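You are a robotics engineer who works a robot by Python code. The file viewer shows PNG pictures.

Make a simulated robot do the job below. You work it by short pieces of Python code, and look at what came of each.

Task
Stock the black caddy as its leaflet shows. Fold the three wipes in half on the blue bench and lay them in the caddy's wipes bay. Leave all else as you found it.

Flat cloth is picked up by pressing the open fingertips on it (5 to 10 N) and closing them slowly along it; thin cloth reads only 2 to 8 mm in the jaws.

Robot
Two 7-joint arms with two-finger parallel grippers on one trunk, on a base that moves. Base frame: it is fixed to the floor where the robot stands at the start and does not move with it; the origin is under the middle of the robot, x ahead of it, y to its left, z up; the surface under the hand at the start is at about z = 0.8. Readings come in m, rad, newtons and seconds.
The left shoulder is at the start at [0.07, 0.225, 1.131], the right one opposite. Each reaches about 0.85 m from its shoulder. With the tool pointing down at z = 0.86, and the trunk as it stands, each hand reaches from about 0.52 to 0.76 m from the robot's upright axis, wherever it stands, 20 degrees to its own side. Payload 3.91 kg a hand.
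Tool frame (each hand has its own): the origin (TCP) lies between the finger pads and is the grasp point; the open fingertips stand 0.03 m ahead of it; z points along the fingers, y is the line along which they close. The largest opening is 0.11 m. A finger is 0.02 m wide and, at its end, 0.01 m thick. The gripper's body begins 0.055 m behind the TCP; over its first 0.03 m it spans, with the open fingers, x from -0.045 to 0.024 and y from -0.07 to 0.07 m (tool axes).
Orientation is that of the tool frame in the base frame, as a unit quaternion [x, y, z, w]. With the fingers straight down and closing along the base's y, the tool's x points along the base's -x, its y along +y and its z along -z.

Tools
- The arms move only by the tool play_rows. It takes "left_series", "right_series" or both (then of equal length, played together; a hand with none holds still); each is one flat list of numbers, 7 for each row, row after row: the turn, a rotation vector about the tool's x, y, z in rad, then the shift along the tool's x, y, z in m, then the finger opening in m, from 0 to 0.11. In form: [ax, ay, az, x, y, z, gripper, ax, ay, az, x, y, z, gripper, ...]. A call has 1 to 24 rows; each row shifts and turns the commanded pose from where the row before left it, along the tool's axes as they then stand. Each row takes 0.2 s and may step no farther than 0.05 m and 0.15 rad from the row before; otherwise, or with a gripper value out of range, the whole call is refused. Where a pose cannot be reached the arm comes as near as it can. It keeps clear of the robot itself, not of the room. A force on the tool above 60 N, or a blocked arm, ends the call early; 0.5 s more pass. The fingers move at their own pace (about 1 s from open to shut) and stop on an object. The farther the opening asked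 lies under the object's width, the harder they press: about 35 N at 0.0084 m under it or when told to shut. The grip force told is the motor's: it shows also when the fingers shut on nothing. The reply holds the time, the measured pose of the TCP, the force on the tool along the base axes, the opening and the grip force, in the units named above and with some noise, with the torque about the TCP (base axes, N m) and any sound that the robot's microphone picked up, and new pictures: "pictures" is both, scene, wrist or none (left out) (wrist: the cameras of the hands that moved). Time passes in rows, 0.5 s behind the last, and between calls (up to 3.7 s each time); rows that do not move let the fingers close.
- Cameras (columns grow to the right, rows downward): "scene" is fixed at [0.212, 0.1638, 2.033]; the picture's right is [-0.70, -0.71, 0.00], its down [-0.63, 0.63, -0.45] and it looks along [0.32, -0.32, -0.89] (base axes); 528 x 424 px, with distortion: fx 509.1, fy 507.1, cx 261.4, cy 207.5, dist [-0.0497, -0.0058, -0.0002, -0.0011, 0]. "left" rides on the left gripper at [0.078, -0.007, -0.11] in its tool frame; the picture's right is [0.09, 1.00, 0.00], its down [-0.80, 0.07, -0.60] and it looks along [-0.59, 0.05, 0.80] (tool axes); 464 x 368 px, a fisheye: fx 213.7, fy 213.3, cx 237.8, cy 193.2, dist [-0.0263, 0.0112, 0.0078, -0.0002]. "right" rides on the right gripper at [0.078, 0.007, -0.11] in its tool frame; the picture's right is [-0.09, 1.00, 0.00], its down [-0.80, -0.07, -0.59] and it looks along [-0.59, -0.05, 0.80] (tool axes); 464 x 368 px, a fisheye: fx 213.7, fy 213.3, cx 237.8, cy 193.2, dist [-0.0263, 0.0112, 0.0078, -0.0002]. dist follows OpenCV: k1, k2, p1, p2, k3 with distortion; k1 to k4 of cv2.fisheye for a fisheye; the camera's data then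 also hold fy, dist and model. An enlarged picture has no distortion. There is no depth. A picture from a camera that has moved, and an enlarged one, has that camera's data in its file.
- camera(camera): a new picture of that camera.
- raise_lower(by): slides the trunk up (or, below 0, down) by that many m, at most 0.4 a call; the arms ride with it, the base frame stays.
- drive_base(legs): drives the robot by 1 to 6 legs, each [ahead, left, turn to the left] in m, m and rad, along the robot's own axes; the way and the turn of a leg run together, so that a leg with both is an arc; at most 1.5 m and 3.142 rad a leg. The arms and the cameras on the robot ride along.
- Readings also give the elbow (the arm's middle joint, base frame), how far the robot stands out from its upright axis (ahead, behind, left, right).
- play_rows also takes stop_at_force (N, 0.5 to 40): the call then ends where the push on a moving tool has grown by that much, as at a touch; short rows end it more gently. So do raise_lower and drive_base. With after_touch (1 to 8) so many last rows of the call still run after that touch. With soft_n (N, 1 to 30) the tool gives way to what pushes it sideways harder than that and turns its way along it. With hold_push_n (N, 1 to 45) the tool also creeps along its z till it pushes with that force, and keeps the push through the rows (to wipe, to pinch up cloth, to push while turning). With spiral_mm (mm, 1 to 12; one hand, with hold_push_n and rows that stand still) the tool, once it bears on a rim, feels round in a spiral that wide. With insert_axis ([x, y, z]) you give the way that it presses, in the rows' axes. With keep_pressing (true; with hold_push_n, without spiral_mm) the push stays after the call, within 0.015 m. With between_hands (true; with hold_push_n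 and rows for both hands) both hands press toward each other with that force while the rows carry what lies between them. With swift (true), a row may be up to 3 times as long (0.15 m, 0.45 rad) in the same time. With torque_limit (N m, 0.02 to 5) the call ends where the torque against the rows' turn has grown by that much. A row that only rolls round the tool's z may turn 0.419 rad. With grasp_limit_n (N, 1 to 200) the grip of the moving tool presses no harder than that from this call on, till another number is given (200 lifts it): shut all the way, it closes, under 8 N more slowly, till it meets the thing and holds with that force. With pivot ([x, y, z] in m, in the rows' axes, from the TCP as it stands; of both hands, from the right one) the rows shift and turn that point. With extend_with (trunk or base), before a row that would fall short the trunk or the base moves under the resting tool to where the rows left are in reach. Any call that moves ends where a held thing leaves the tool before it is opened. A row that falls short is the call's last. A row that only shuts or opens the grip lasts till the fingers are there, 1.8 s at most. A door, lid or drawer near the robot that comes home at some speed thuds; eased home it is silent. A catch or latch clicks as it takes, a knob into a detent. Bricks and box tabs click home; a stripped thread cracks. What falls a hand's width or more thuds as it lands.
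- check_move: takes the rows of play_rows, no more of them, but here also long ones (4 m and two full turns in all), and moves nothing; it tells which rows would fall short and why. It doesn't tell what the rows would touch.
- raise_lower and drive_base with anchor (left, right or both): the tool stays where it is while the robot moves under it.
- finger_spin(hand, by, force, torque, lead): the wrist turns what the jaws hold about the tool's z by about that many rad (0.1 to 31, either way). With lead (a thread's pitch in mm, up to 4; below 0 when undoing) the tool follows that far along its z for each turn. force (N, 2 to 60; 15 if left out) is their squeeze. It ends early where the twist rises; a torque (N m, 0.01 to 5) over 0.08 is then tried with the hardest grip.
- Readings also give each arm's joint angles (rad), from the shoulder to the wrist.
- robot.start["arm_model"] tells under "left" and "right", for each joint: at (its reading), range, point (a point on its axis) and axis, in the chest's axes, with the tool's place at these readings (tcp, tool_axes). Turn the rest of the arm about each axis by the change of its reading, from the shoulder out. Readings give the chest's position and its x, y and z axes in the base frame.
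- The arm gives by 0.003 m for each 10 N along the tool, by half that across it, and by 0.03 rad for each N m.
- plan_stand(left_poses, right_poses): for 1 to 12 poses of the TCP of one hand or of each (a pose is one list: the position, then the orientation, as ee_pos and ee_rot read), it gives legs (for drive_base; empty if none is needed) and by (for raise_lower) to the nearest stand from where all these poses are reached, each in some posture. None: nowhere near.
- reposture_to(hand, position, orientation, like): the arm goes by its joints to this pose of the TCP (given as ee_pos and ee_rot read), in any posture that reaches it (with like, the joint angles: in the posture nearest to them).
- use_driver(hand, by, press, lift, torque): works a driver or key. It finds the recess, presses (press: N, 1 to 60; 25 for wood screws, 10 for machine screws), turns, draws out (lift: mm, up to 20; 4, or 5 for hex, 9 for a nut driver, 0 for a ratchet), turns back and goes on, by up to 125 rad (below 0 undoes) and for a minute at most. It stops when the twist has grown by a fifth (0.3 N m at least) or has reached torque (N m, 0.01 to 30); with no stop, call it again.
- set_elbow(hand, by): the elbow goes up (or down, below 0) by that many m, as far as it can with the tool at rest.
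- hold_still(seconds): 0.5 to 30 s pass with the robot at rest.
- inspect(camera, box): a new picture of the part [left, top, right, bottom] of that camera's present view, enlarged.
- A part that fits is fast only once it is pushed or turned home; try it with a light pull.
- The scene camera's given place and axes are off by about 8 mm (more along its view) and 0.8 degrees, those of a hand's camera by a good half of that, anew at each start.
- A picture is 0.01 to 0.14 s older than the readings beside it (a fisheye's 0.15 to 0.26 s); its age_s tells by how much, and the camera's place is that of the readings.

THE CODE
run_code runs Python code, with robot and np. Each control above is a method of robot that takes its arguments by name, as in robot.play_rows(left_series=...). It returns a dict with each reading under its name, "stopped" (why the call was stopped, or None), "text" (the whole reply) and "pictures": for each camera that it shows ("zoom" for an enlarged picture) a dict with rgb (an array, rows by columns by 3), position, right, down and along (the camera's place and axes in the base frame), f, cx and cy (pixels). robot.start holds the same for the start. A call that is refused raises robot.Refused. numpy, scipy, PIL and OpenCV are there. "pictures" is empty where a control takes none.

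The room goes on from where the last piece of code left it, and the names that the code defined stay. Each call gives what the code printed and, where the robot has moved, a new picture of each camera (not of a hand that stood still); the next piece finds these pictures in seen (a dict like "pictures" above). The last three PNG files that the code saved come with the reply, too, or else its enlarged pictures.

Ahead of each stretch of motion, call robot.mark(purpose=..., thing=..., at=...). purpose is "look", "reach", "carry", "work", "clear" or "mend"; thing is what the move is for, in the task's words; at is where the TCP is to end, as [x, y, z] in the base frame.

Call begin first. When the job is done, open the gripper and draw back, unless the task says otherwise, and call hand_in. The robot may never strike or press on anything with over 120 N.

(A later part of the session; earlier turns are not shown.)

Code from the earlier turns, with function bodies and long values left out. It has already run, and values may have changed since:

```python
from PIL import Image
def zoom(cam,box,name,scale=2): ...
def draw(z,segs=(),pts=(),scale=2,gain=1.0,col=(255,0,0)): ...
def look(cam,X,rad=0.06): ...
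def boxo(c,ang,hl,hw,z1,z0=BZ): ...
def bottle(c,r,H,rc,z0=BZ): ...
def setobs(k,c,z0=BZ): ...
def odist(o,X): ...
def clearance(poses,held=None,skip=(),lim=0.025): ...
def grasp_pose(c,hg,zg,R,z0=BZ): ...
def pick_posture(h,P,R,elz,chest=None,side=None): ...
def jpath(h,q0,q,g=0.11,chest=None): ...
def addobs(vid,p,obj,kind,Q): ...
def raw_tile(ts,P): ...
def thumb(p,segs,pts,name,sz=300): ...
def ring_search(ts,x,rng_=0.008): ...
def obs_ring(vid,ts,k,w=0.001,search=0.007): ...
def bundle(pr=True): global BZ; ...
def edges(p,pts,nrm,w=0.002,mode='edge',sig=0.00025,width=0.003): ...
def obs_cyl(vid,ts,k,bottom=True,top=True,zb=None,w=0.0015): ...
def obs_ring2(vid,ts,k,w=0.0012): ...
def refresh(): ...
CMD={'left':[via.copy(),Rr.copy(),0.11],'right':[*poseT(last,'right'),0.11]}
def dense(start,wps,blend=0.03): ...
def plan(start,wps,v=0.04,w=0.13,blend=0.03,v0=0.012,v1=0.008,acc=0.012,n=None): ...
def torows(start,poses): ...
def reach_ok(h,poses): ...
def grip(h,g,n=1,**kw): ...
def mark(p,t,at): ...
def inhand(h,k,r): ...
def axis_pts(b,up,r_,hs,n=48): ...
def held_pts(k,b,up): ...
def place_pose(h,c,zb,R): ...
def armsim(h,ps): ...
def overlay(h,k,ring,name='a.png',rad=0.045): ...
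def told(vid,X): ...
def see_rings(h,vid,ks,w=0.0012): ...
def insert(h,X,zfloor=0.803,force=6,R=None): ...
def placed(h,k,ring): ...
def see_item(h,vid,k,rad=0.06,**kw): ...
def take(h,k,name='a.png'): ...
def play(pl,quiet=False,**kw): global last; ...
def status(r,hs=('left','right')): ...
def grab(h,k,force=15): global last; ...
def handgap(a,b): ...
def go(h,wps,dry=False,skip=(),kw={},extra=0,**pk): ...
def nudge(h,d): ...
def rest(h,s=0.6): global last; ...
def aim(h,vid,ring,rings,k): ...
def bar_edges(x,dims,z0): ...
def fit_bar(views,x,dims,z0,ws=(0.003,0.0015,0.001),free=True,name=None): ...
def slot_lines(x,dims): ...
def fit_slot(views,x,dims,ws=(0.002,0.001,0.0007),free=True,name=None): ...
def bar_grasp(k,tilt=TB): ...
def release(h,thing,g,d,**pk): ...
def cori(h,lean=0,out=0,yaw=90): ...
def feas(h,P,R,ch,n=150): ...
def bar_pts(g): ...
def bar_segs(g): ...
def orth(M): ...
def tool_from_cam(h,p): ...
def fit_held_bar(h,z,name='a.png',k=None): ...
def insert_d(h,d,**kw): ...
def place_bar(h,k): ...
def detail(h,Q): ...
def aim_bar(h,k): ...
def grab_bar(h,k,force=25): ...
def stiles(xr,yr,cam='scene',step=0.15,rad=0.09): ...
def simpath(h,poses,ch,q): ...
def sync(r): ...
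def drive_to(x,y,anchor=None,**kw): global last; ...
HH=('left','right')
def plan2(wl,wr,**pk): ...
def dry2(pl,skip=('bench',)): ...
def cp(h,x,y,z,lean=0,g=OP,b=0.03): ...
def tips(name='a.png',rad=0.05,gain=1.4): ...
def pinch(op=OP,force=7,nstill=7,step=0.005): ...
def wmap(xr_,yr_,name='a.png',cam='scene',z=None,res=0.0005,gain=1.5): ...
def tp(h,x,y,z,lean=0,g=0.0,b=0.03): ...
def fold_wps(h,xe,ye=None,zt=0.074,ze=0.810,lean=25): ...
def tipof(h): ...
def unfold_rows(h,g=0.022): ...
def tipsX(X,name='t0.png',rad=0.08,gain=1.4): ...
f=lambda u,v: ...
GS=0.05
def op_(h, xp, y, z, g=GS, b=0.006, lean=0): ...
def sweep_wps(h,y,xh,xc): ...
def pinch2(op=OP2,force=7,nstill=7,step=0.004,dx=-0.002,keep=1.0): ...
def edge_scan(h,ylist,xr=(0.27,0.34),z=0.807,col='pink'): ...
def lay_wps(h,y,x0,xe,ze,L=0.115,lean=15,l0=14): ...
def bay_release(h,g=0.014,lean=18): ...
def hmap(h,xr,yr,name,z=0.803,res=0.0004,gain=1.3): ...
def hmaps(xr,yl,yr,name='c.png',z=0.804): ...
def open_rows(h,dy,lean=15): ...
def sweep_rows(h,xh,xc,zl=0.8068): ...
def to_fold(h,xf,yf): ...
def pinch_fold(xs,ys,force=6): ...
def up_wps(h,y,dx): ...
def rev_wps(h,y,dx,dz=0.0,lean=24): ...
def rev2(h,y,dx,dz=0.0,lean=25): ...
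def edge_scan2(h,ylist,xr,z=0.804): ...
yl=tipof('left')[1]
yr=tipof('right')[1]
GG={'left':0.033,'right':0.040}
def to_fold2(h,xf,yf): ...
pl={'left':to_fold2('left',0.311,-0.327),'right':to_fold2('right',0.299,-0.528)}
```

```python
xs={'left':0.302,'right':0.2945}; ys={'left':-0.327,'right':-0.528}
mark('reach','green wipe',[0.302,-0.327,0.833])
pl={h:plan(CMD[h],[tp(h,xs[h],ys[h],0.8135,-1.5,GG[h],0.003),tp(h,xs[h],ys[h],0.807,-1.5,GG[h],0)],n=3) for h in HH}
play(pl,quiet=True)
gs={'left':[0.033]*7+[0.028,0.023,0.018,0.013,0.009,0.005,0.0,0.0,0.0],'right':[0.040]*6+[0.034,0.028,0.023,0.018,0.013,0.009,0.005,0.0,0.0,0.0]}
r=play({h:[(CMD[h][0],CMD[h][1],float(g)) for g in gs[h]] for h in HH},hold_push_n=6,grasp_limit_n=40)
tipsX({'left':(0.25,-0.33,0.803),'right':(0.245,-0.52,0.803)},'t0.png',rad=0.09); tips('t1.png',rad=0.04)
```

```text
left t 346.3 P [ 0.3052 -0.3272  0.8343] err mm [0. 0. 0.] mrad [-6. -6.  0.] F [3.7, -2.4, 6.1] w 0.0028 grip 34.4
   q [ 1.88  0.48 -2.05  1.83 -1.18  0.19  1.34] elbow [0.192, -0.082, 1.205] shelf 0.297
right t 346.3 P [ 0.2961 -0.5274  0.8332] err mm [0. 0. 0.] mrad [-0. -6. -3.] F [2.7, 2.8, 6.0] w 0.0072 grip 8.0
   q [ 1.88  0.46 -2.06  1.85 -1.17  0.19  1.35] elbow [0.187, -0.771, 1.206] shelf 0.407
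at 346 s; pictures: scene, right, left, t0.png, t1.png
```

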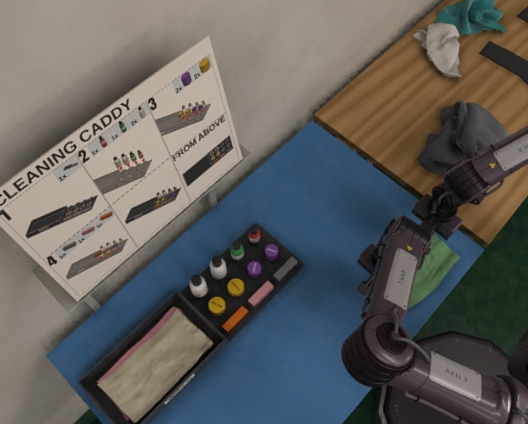

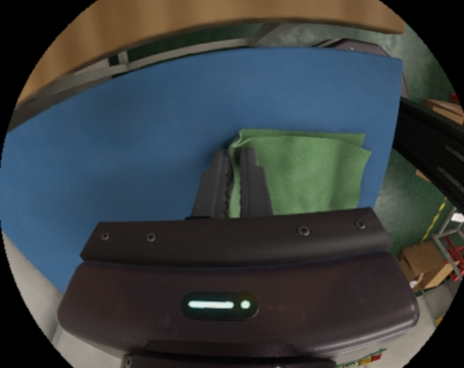

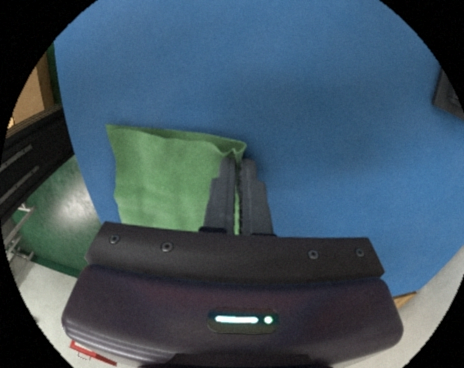

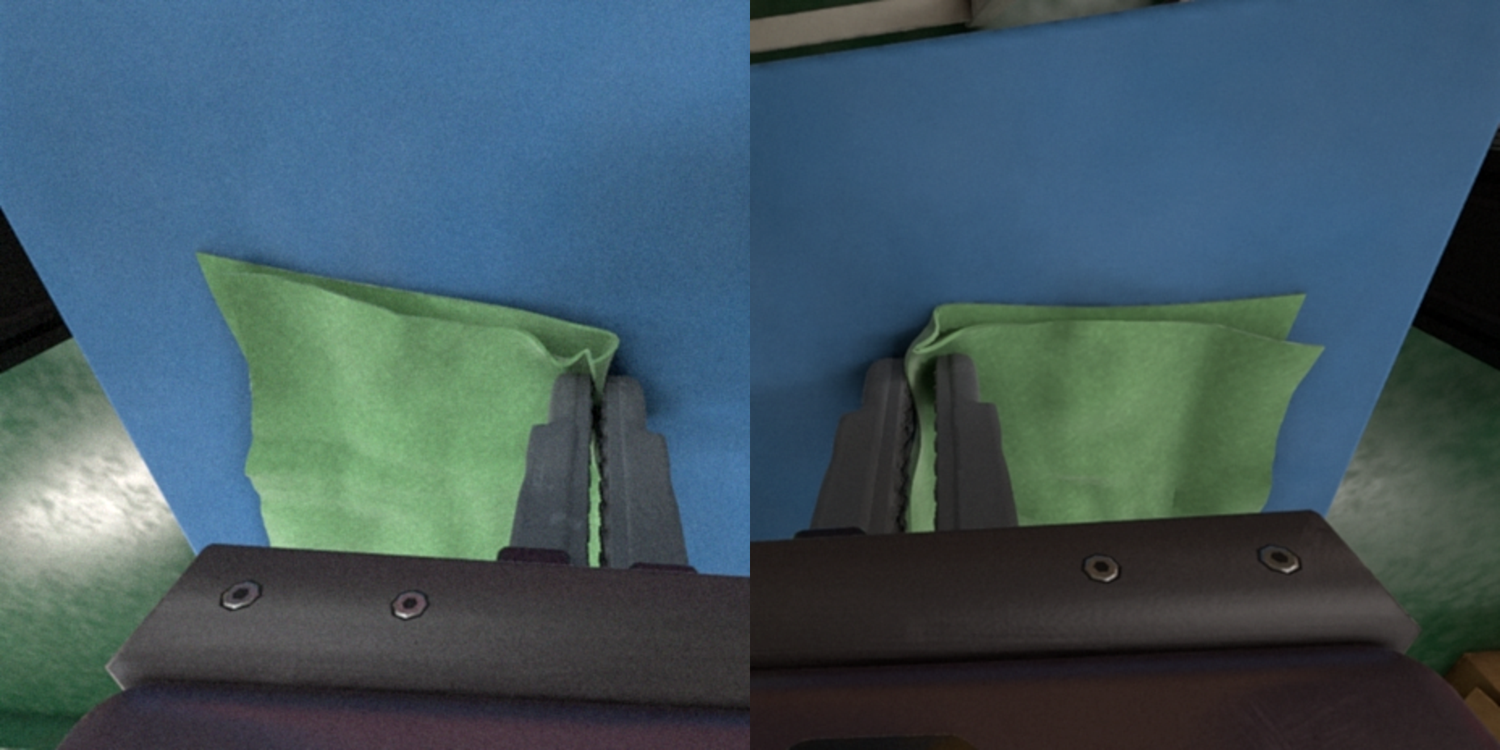

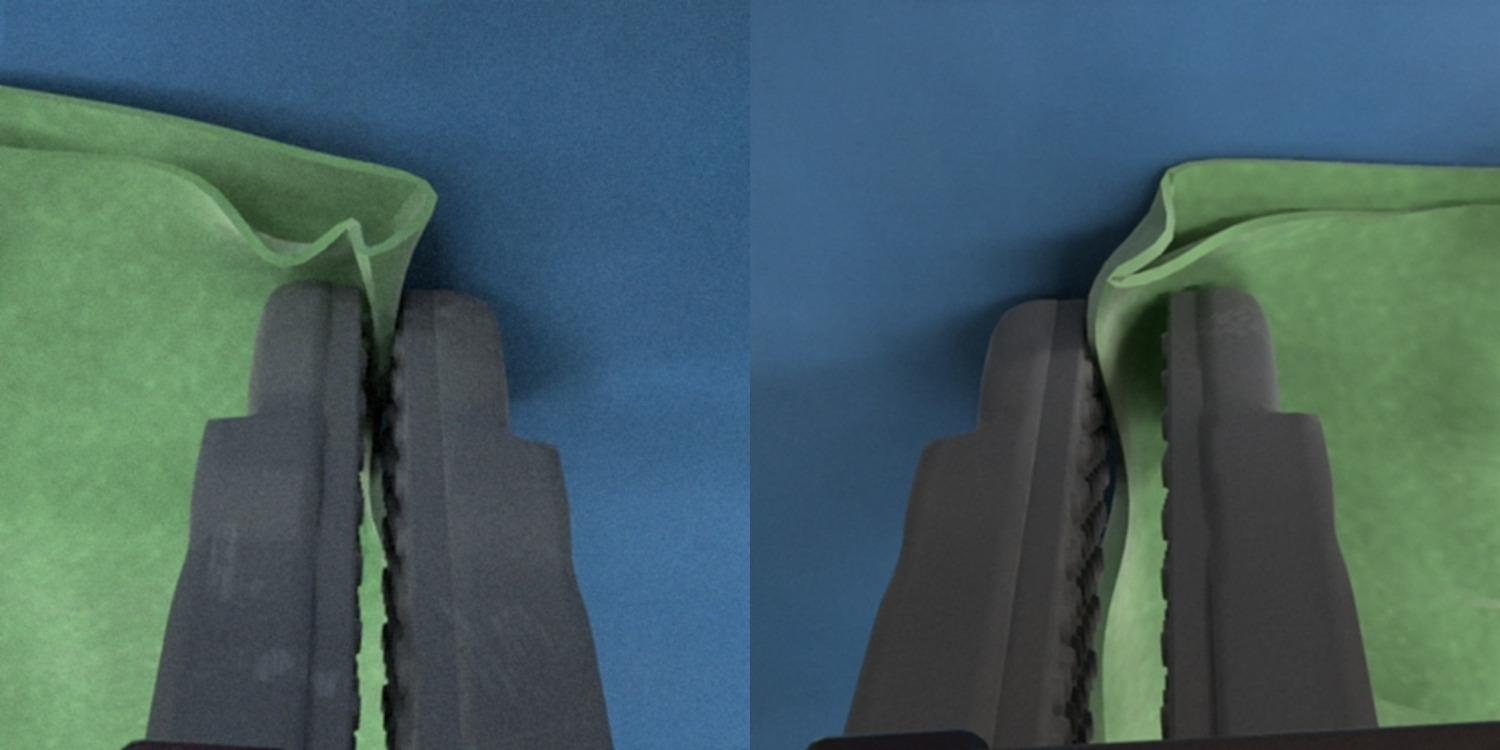

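```python
CMD['left'][0]=CMD['left'][0]+np.array([-0.002,0,-0.002]); CMD['right'][0]=CMD['right'][0]+np.array([-0.001,0,-0.002])
pl={}
for h in HH:
    x,y,z=tipof(h); a=[tp(h,x,y,z+0.0015,-1.5,0.0)[:3],tp(h,x,y,z+0.003,-1.5,0.0)[:3],tp(h,x,y,z+0.004,-1.5,0.0)[:3]]
    pl[h]=a+plan(a[-1],[tp(h,x,y,0.835,0,0.0,0)],v=0.012,v0=0.003,acc=0.003,v1=0.012,n=5)
mark('carry','green wipe',[0.36,-0.327,1.008])
r=play(pl)
tipsX({'left':(0.265,-0.33,0.815),'right':(0.26,-0.525,0.815)},'t0.png',rad=0.09); tips('t1.png',rad=0.04)
```

```text
left t 348.5 P [ 0.3021 -0.3261  0.8639] err mm [-0.3  1.1 -1.1] mrad [ 3.  0. -1.] F [-0.3, -0.9, -0.1] w 0.0022 grip 35.1
   q [ 1.93  0.5  -2.01  1.88 -1.23  0.22  1.36] elbow [0.185, -0.076, 1.219] shelf 0.307
right t 348.5 P [ 0.2942 -0.5286  0.8646] err mm [-0.1 -1.2 -0.4] mrad [-3.  0. -3.] F [-0.2, -0.2, -0.7] w 0.0022 grip 34.6
   q [ 1.94  0.48 -2.01  1.9  -1.22  0.22  1.37] elbow [0.179, -0.778, 1.221] shelf 0.408
at 349 s; pictures: scene, right, left, t0.png, t1.png
```

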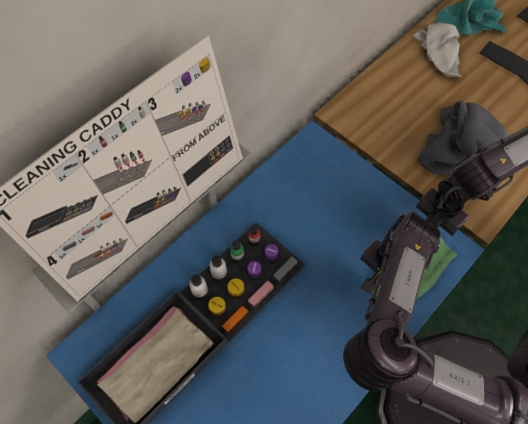

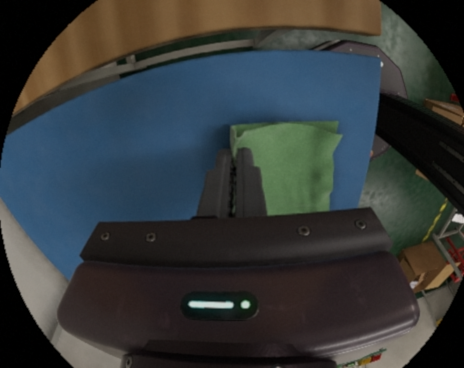

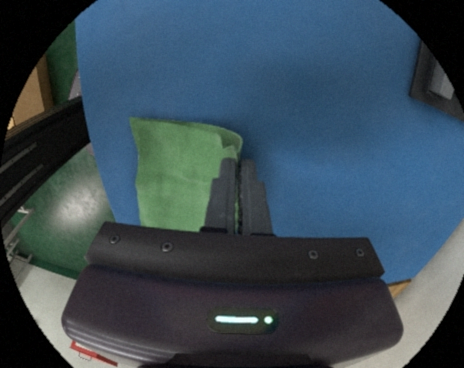

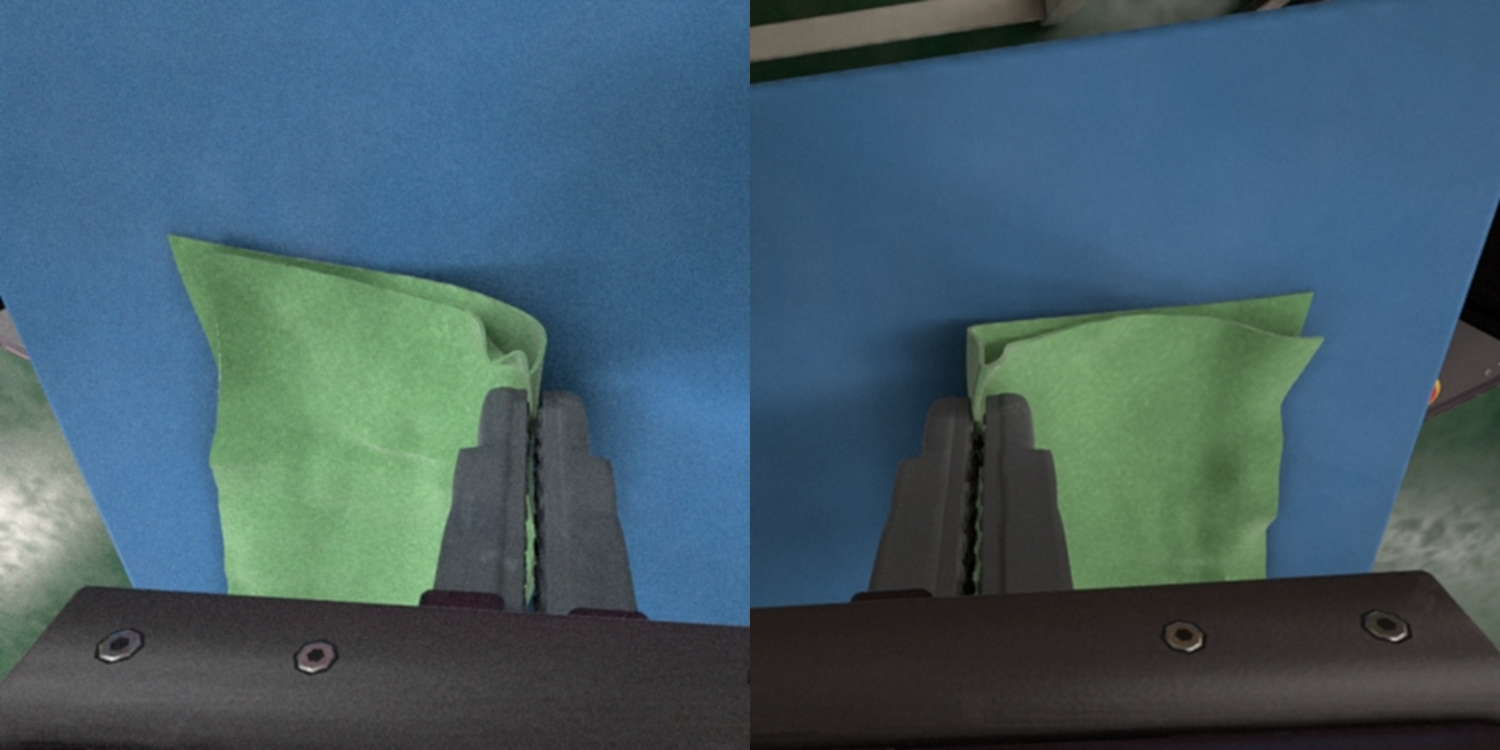

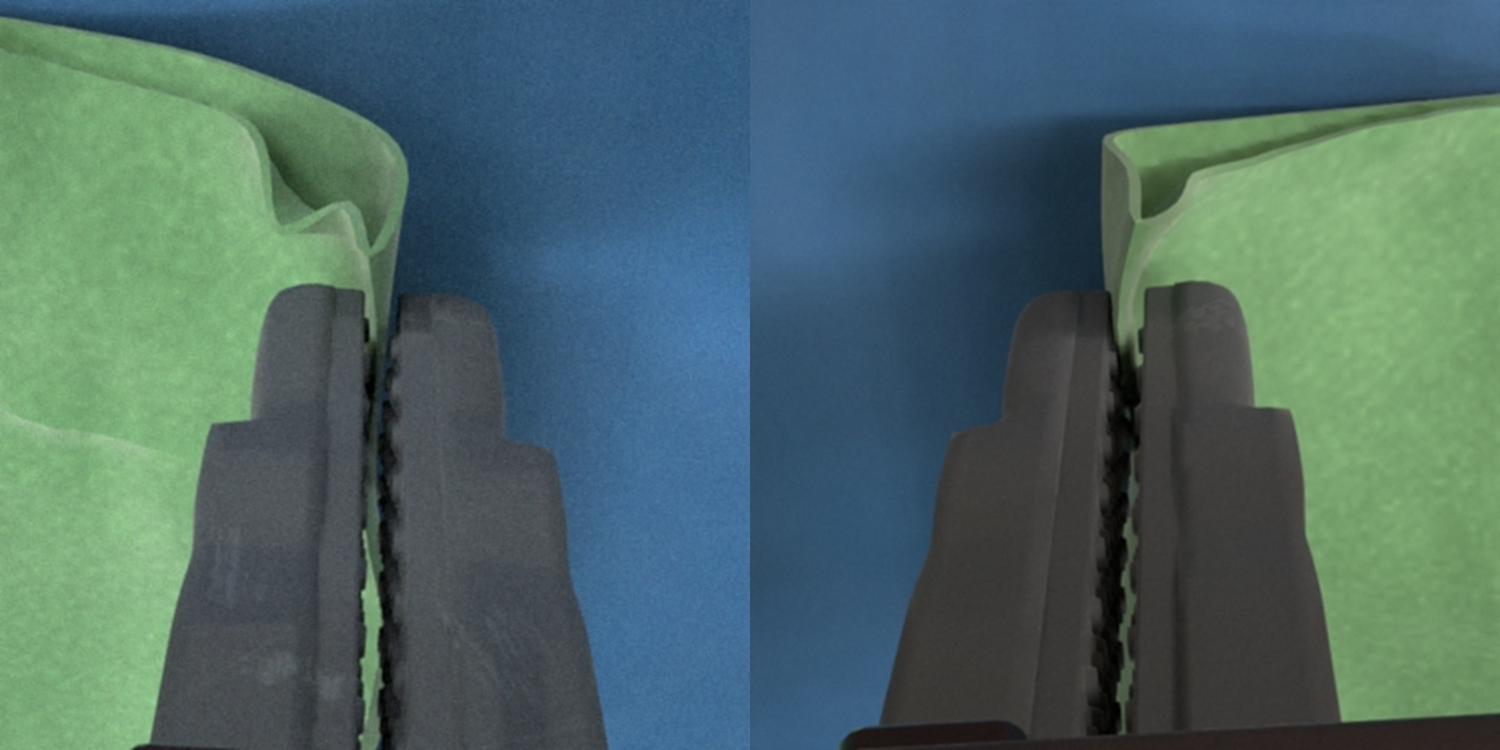

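```python
pl=plan2([tp('left',0.301,-0.327,0.925,0,0.0,0.04),tp('left',0.372,-0.327,0.975,2,0.0,0)],[tp('right',0.296,-0.528,0.925,0,0.0,0.04),tp('right',0.376,-0.528,0.975,2,0.0,0)],v=0.02,v0=0.008,acc=0.004,v1=0.008)
dry2(pl)
mark('carry','green wipe',[0.372,0.283,1.005])
r=play(pl)
if not r['stopped'] and min(r['left_gripper_width'],r['right_gripper_width'])>0.001:
    r=drive_to(-0.1455,-0.4254+0.610)
tipsX({'left':(0.38,0.29,0.92),'right':(0.385,0.08,0.92)},'t1.png',rad=0.1)
z=look('scene',np.array([0.39,0.16,0.90]),0.16); draw(z,gain=1.5).save('s.png')
```

```text
13 rows; every row is in reach gap 0.106
   left {}
   sim: shelf 0.249 err 0.0 end q [ 2.16  0.38 -1.96  1.55 -1.42  0.51  1.12] elbow z min 1.22
   right {}
   sim: shelf 0.344 err 0.0 end q [ 2.16  0.36 -1.98  1.52 -1.41  0.52  1.09] elbow z min 1.23
left t 351.6 P [ 0.3706 -0.3265  1.0045] err mm [-0.4  0.5 -0.5] mrad [ 0. -5. -3.] F [0.0, -1.0, 0.0] w 0.0022 grip 34.7
   q [ 2.3   0.35 -2.14  1.62 -1.24  0.62  1.2 ] elbow [0.15, -0.116, 1.314] shelf 0.252
right t 351.6 P [ 0.3747 -0.5292  1.0043] err mm [-0.3 -1.2 -0.7] mrad [ 1.  2. -3.] F [-2.0, -3.2, -0.3] w 0.0022 grip 34.8
   q [ 2.25  0.34 -2.09  1.57 -1.29  0.6   1.15] elbow [0.152, -0.737, 1.304] shelf 0.346
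left t 355.3 P [0.3691 0.2834 1.0042] err mm [0. 0. 0.] mrad [0. 0. 0.] F [-0.2, -1.3, -1.6] w 0.0022 grip 35.5
   q [ 2.3   0.35 -2.14  1.62 -1.24  0.62  1.2 ] elbow [0.148, 0.494, 1.314] shelf 0.220
right t 355.3 P [0.3734 0.0807 1.0044] err mm [0. 0. 0.] mrad [0. 0. 0.] F [-3.7, -0.5, -0.5] w 0.0022 grip 34.9
   q [ 2.25  0.34 -2.09  1.57 -1.29  0.6   1.15] elbow [0.151, -0.126, 1.304] shelf 0.217
base [-0.1449, 0.1874, -0.01] chest [-0.1423, 0.184, 1.1309] [0.58, 0.26, 0.39, 0.39]
at 356 s; pictures: scene, right, left, t1.png, s.png
```

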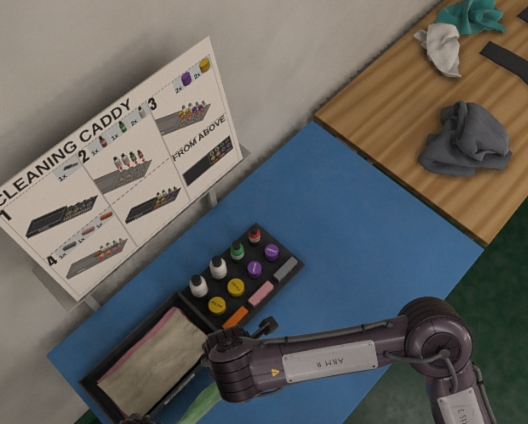

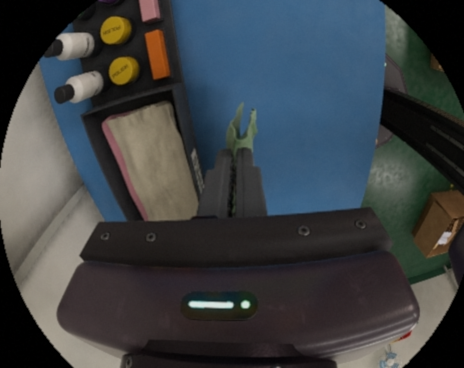

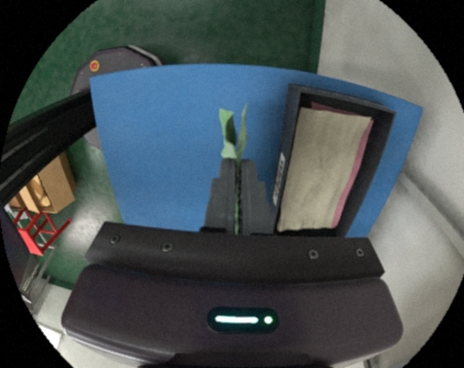

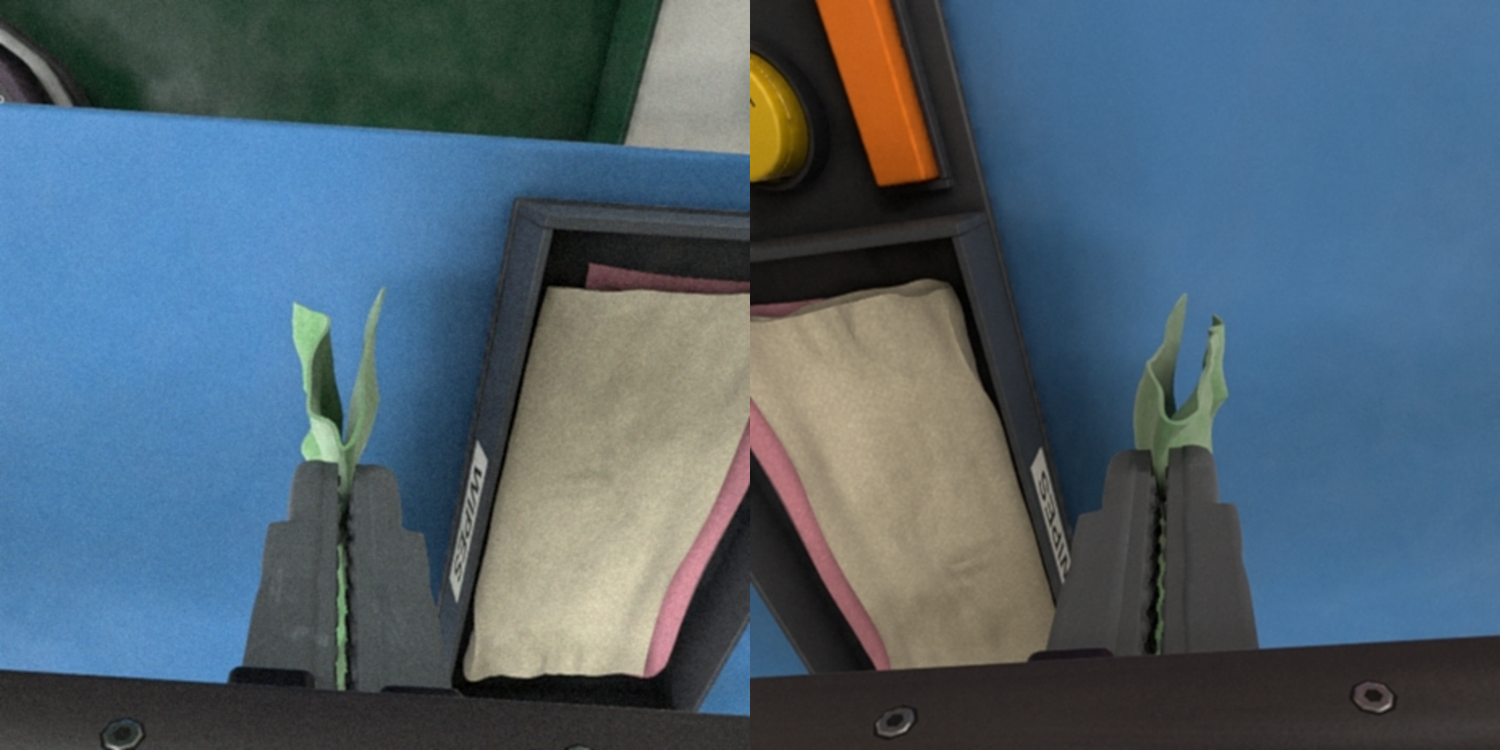

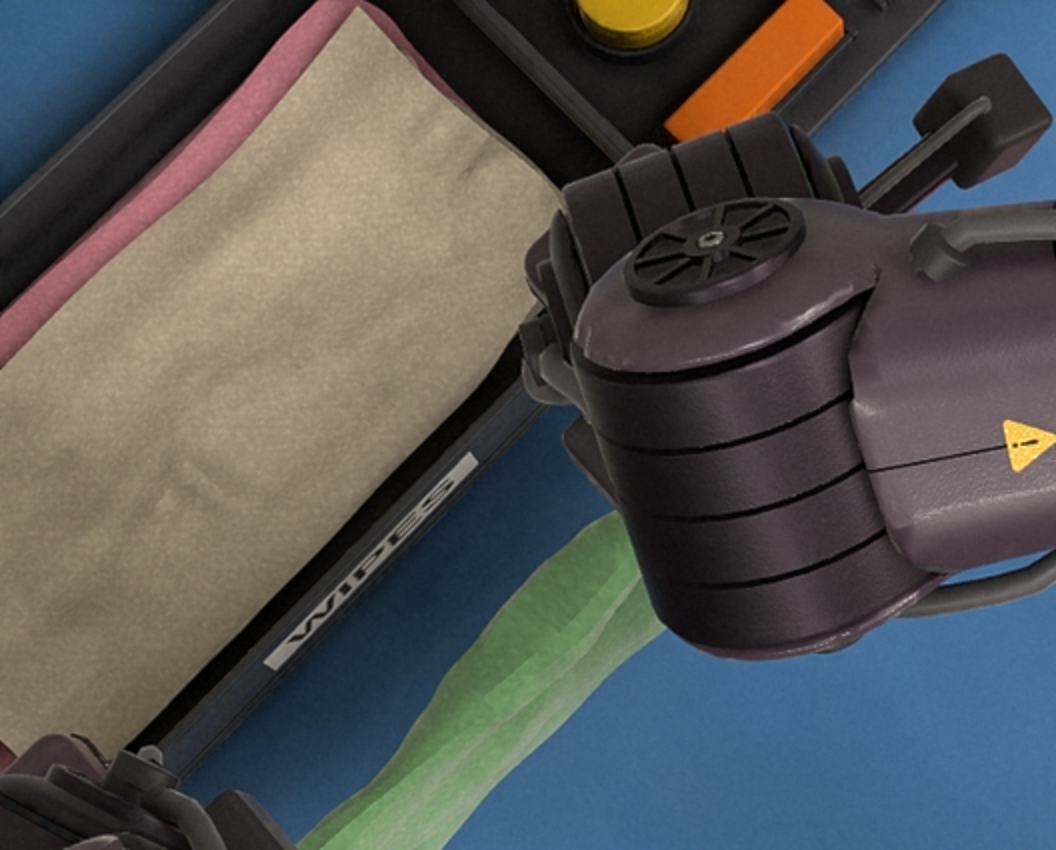

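```python
pl=plan2([tp('left',0.474,0.283,0.975,0,0.0,0.025),tp('left',0.474,0.283,0.940,0,0.0,0)],[tp('right',0.479,0.081,0.975,0,0.0,0.025),tp('right',0.479,0.081,0.940,0,0.0,0)],v=0.018,v0=0.008,acc=0.004,v1=0.008)
dry2(pl)
mark('carry','green wipe',[0.577,0.283,0.857])
r=play(pl)
tipsX({'left':(0.49,0.30,0.86),'right':(0.495,0.07,0.86)},'t1.png',rad=0.08,gain=1.4)
wmap((0.42,0.66),(0.0,0.37),'w0.png',res=0.0004,z=0.835)
```

```text
11 rows; every row is in reach gap 0.108
   left {}
   sim: shelf 0.1 err 0.0 end q [ 2.08  0.03 -2.37  0.98 -1.2   0.84  0.91] elbow z min 1.26
   right {}
   sim: shelf 0.096 err 0.0 end q [ 2.04 -0.   -2.35  0.89 -1.26  0.84  0.82] elbow z min 1.25
left t 358.8 P [0.4738 0.2838 0.9699] err mm [-0.2  0.8 -0.1] mrad [-6. -6. -3.] F [-0.9, -0.3, -1.5] w 0.0022 grip 34.9
   q [ 2.09  0.07 -2.33  1.02 -1.22  0.8   0.91] elbow [0.193, 0.413, 1.267] shelf 0.106
right t 358.8 P [0.4785 0.0817 0.9705] err mm [-0.5  0.7  0.5] mrad [-0. -6. -3.] F [-0.2, -0.2, 1.0] w 0.0022 grip 35.1
   q [ 2.08  0.02 -2.36  0.96 -1.21  0.84  0.88] elbow [0.19, -0.034, 1.263] shelf 0.102
at 360 s; pictures: scene, right, left, t1.png, w0.png
```

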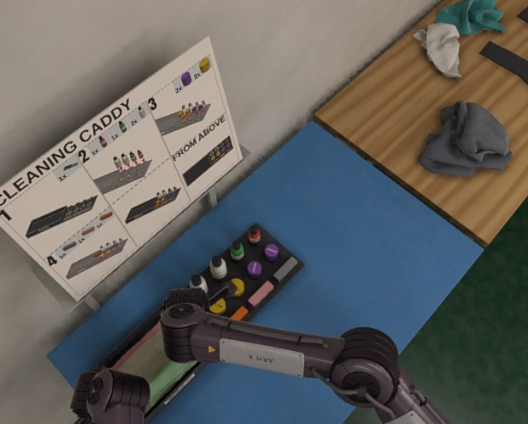

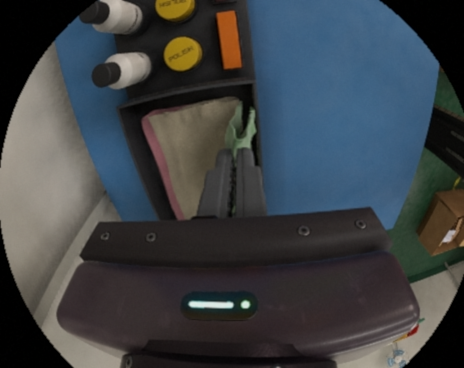

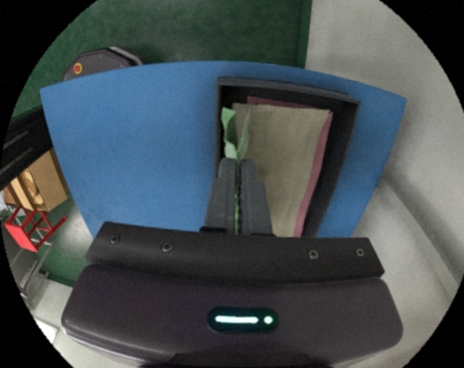

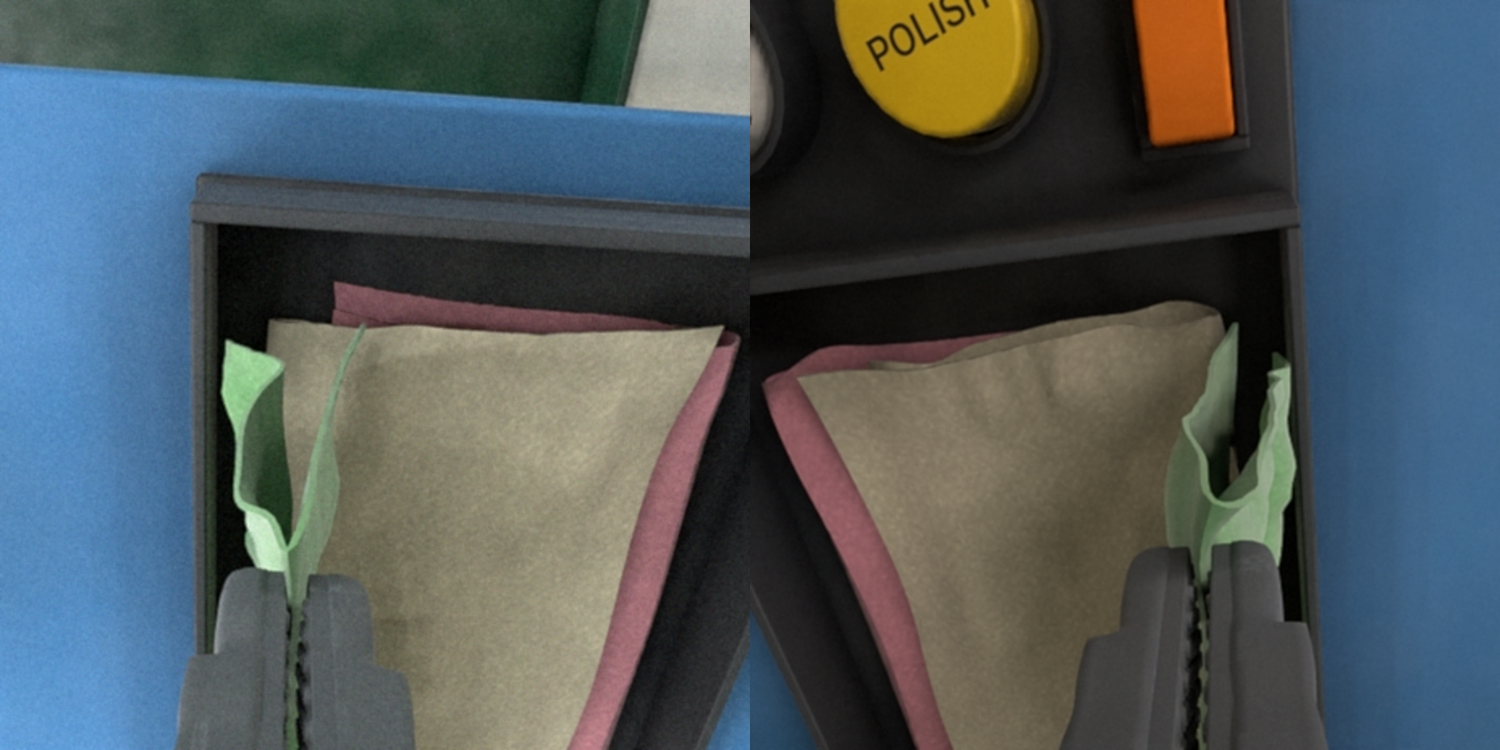

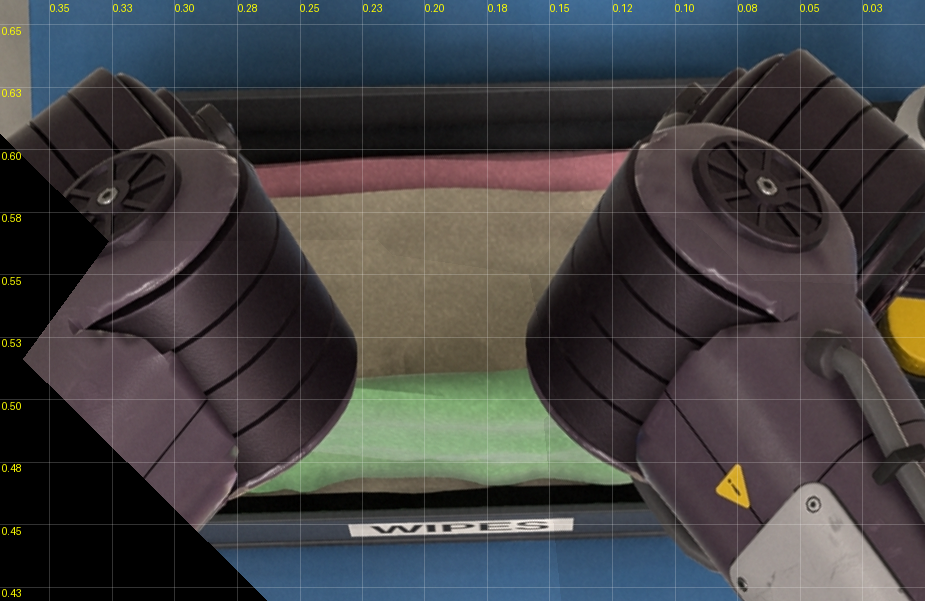

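```python
def fw(h,y,dx): return [tp(h,0.476+dx,y,0.924,0,0.0,0.006),tp(h,0.492+dx,y,0.916,2,0.0,0.008),tp(h,0.507+dx,y,0.907,5,0.0,0.01),tp(h,0.533+dx,y,0.886,10,0.0,0.02),tp(h,0.566+dx,y,0.851,16,0.0,0.02),tp(h,0.587+dx,y,0.827,18,0.0,0)]
pl=plan2(fw('left',0.283,0),fw('right',0.081,0.004),v=0.014,v0=0.006,acc=0.004,v1=0.008)
dry2(pl)
r=play(pl)
tipsX({'left':(0.54,0.29,0.82),'right':(0.545,0.08,0.82)},'t1.png',rad=0.085,gain=1.4)
wmap((0.42,0.66),(0.0,0.37),'w0.png',res=0.0004,z=0.822)
```

```text
14 rows; every row is in reach gap 0.108
   left {}
   sim: shelf 0.083 err 0.0 end q [ 1.75 -0.04 -2.41  0.68 -0.87  0.5   0.97] elbow z min 1.17
   right {}
   sim: shelf 0.08 err 0.0 end q [ 1.73 -0.07 -2.43  0.61 -0.86  0.55  0.95] elbow z min 1.16
left t 363.4 P [0.577  0.284  0.8551] err mm [-0.7  1.  -0.4] mrad [-1. -3. -0.] F [-0.9, -0.5, -0.3] w 0.0022 grip 35.2
   q [ 1.7   0.02 -2.19  0.66 -1.01  0.34  0.81] elbow [0.224, 0.396, 1.161] shelf 0.091
right t 363.4 P [0.5817 0.0816 0.8556] err mm [-0.   0.6  0.1] mrad [-0. -1.  0.] F [-1.4, -0.2, -0.3] w 0.0022 grip 35.5
   q [ 1.69 -0.05 -2.26  0.56 -0.99  0.43  0.81] elbow [0.218, -0.012, 1.155] shelf 0.086
at 364 s; pictures: scene, right, left, t1.png, w0.png
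```

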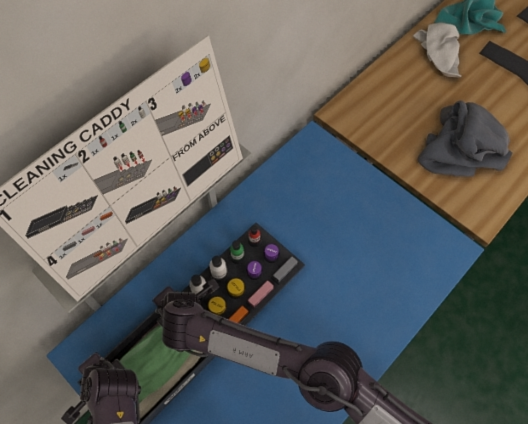

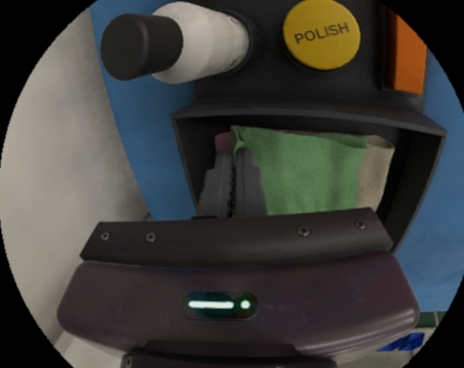

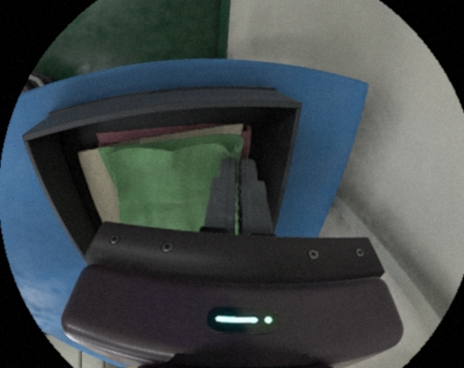

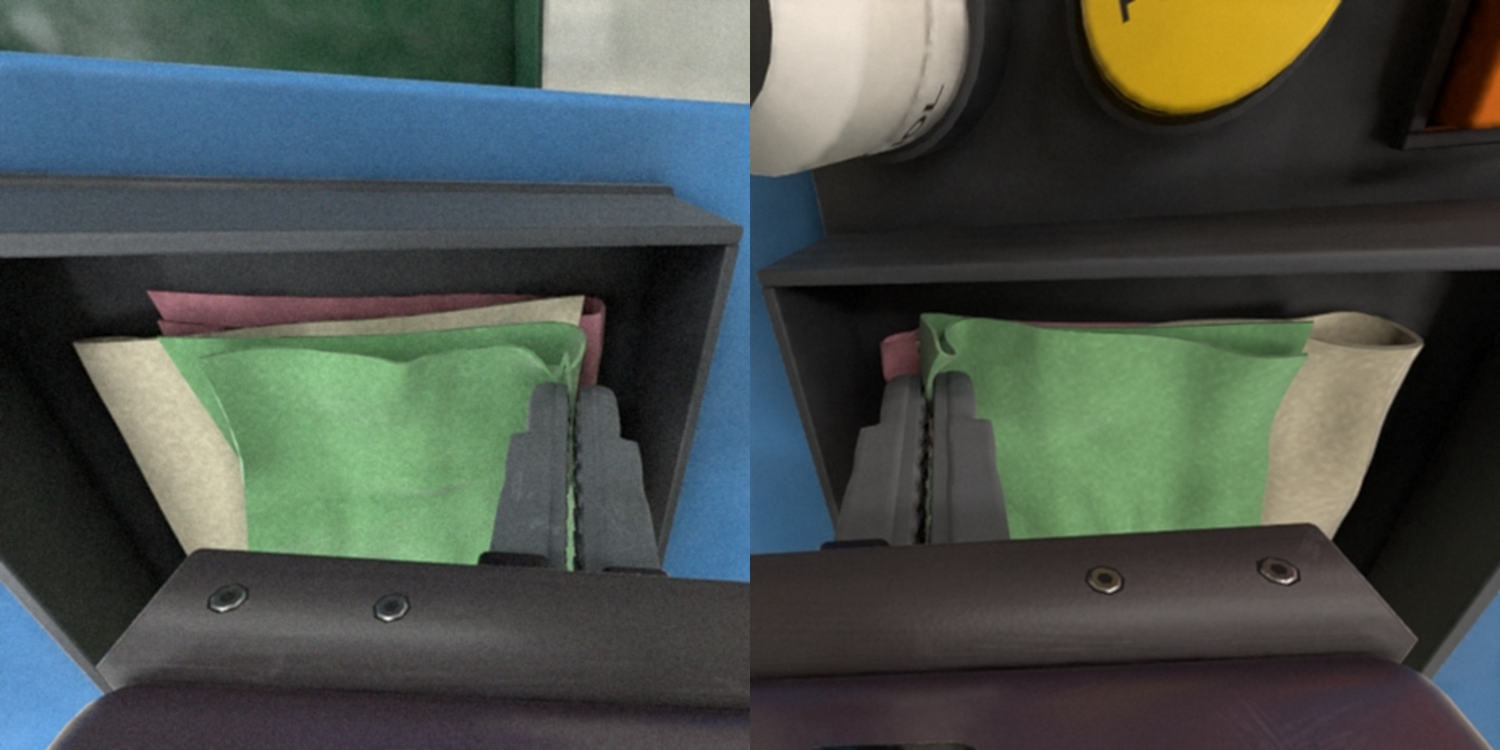

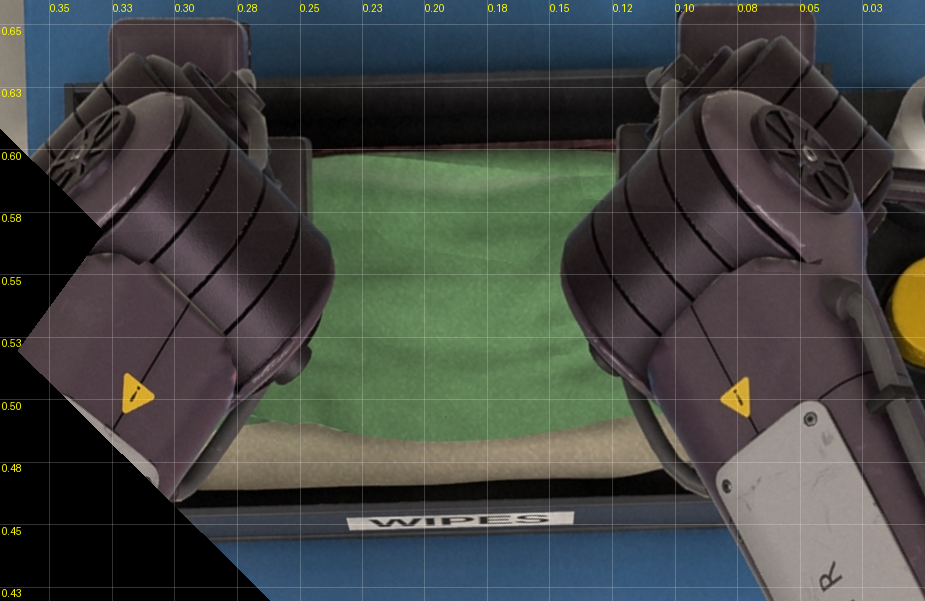

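```python
pl={}
for h in HH:
    x,y,z=tipof(h); g=0.014
    a=[tp(h,x,y,z+0.001,18,0.008)[:3],tp(h,x,y,z+0.002,18,g)[:3],tp(h,x,y,z+0.003,18,g)[:3],tp(h,x+0.002,y,z+0.007,18,g)[:3],tp(h,x+0.003,y,z+0.017,18,g)[:3]]
    pl[h]=a+plan(a[-1],[tp(h,x-0.012,y,0.88,18,0.018,0)],v=0.022,v0=0.012,v1=0.02,n=3)
dry2(pl)
mark('clear','green wipe',pl['left'][-1][0])
r=play(pl)
tipsX({'left':(0.54,0.29,0.82),'right':(0.545,0.08,0.82)},'t1.png',rad=0.085,gain=1.4)
```

```text
8 rows; every row is in reach gap 0.108
   left {('hand', 'bay'): (0.0092, 3)}
   sim: shelf 0.072 err 0.0 end q [ 1.81  0.05 -2.15  0.74 -1.1   0.36  0.82] elbow z min 1.15
   right {('hand', 'bay'): (0.0104, 3)}
   sim: shelf 0.069 err 0.0 end q [ 1.81  0.01 -2.2   0.69 -1.07  0.42  0.81] elbow z min 1.15
left t 371.1 P [0.5645 0.2841 0.9079] err mm [-1.2  1.1 -0.6] mrad [-4.  0. -2.] F [-0.8, -1.0, -0.4] w 0.0182 grip 0.0
   q [ 1.82  0.08 -2.12  0.8  -1.1   0.32  0.82] elbow [0.218, 0.415, 1.196] shelf 0.078
right t 371.1 P [0.5697 0.0822 0.9088] err mm [-0.   1.2  0.3] mrad [-0.  2.  1.] F [-1.7, 0.4, 1.0] w 0.0184 grip 0.0
   q [ 1.82  0.02 -2.19  0.72 -1.08  0.4   0.82] elbow [0.214, -0.032, 1.193] shelf 0.072
at 371 s; pictures: scene, right, left, t1.png
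```

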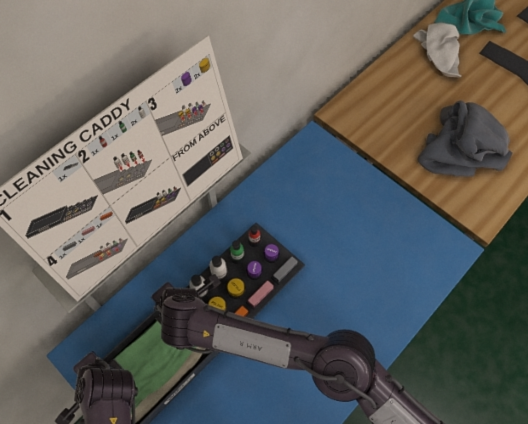

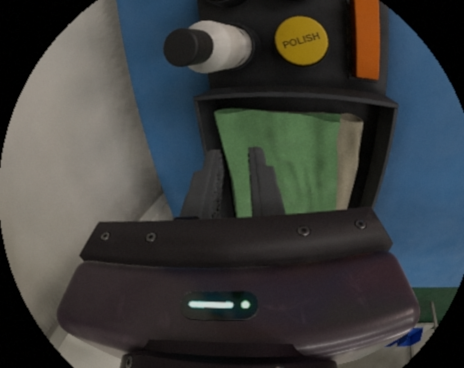

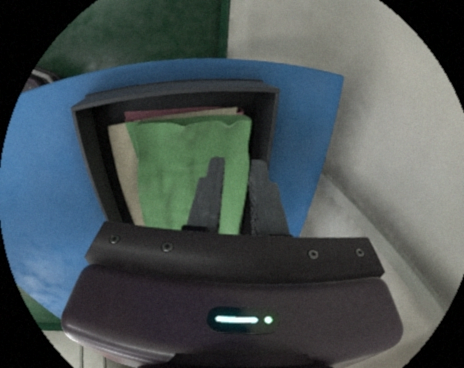

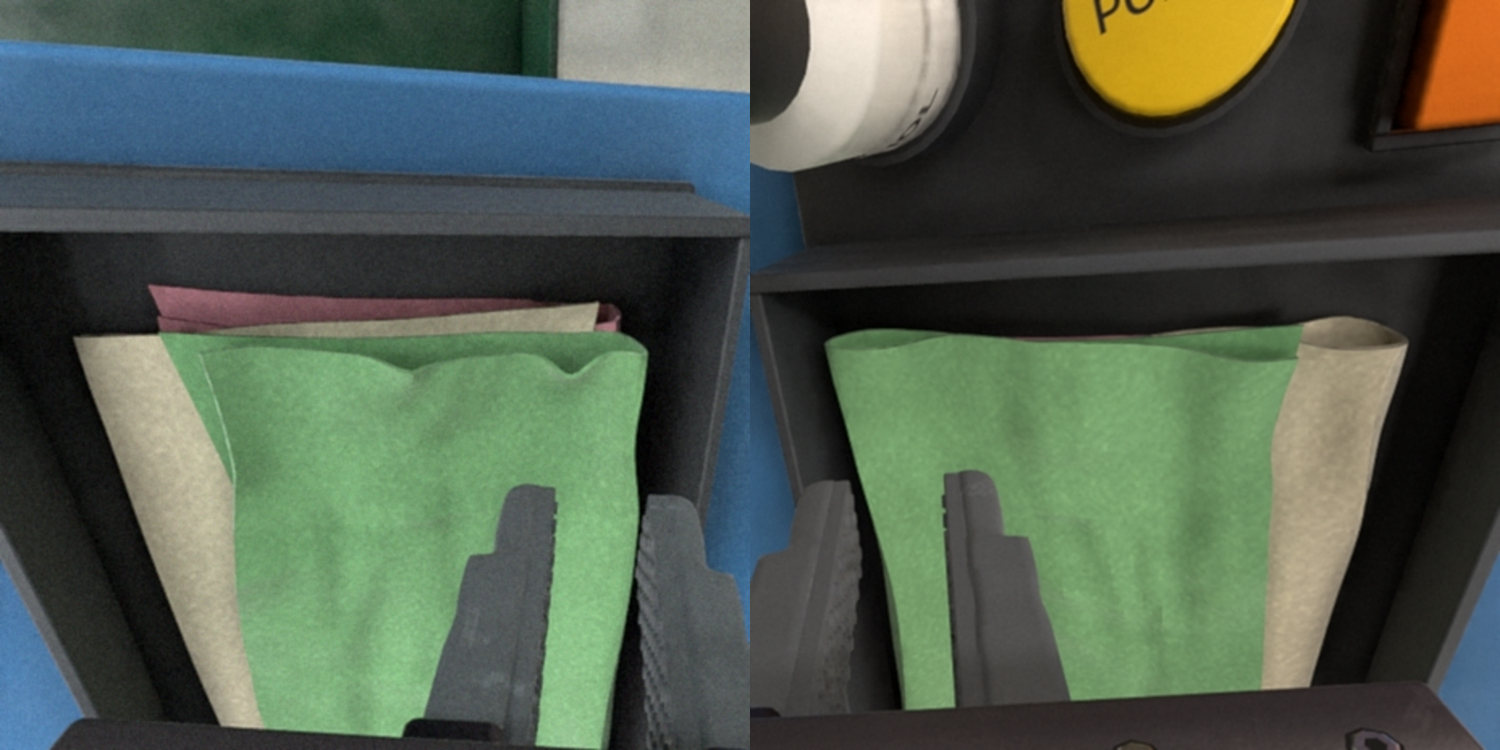

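```python
pl=plan2([tp('left',0.48,0.287,0.925,12,0.04,0.05),tp('left',0.28,0.295,0.95,3,0.08,0)],[tp('right',0.485,0.082,0.925,12,0.04,0.05),tp('right',0.28,0.08,0.95,3,0.08,0)],v=0.035)
dry2(pl)
mark('clear','caddy',pl['left'][-1][0])
r=play(pl)
wmap((0.42,0.68),(-0.27,0.37),'w0.png',res=0.0004,z=0.822)
z=zoom('scene',[0,30,260,310],'leaf.png')
z=zoom('scene',[170,210,320,350],'cad.png')
```

```text
12 rows; every row is in reach gap 0.109
   left {}
   sim: shelf 0.082 err 0.0 end q [ 2.12  0.59 -1.82  2.   -1.44  0.38  1.39] elbow z min 1.2
   right {}
   sim: shelf 0.079 err 0.0 end q [ 2.12  0.57 -1.82  1.98 -1.42  0.39  1.38] elbow z min 1.2
left t 374.5 P [0.2772 0.2959 0.9796] err mm [-1.2  0.9 -0.4] mrad [-4. -6. -2.] F [-0.5, -0.7, -0.2] w 0.0802 grip 0.0
   q [ 2.31  0.56 -2.03  2.05 -1.24  0.47  1.44] elbow [0.127, 0.553, 1.302] shelf 0.320
right t 374.5 P [0.2781 0.0807 0.9798] err mm [-0.3  0.7 -0.2] mrad [-0. -4.  0.] F [-1.4, -0.2, 1.0] w 0.0804 grip 0.0
   q [ 2.3   0.52 -2.01  2.02 -1.24  0.48  1.44] elbow [0.127, -0.174, 1.303] shelf 0.322
at 374 s; pictures: scene, right, left, w0.png, leaf.png, cad.png
```

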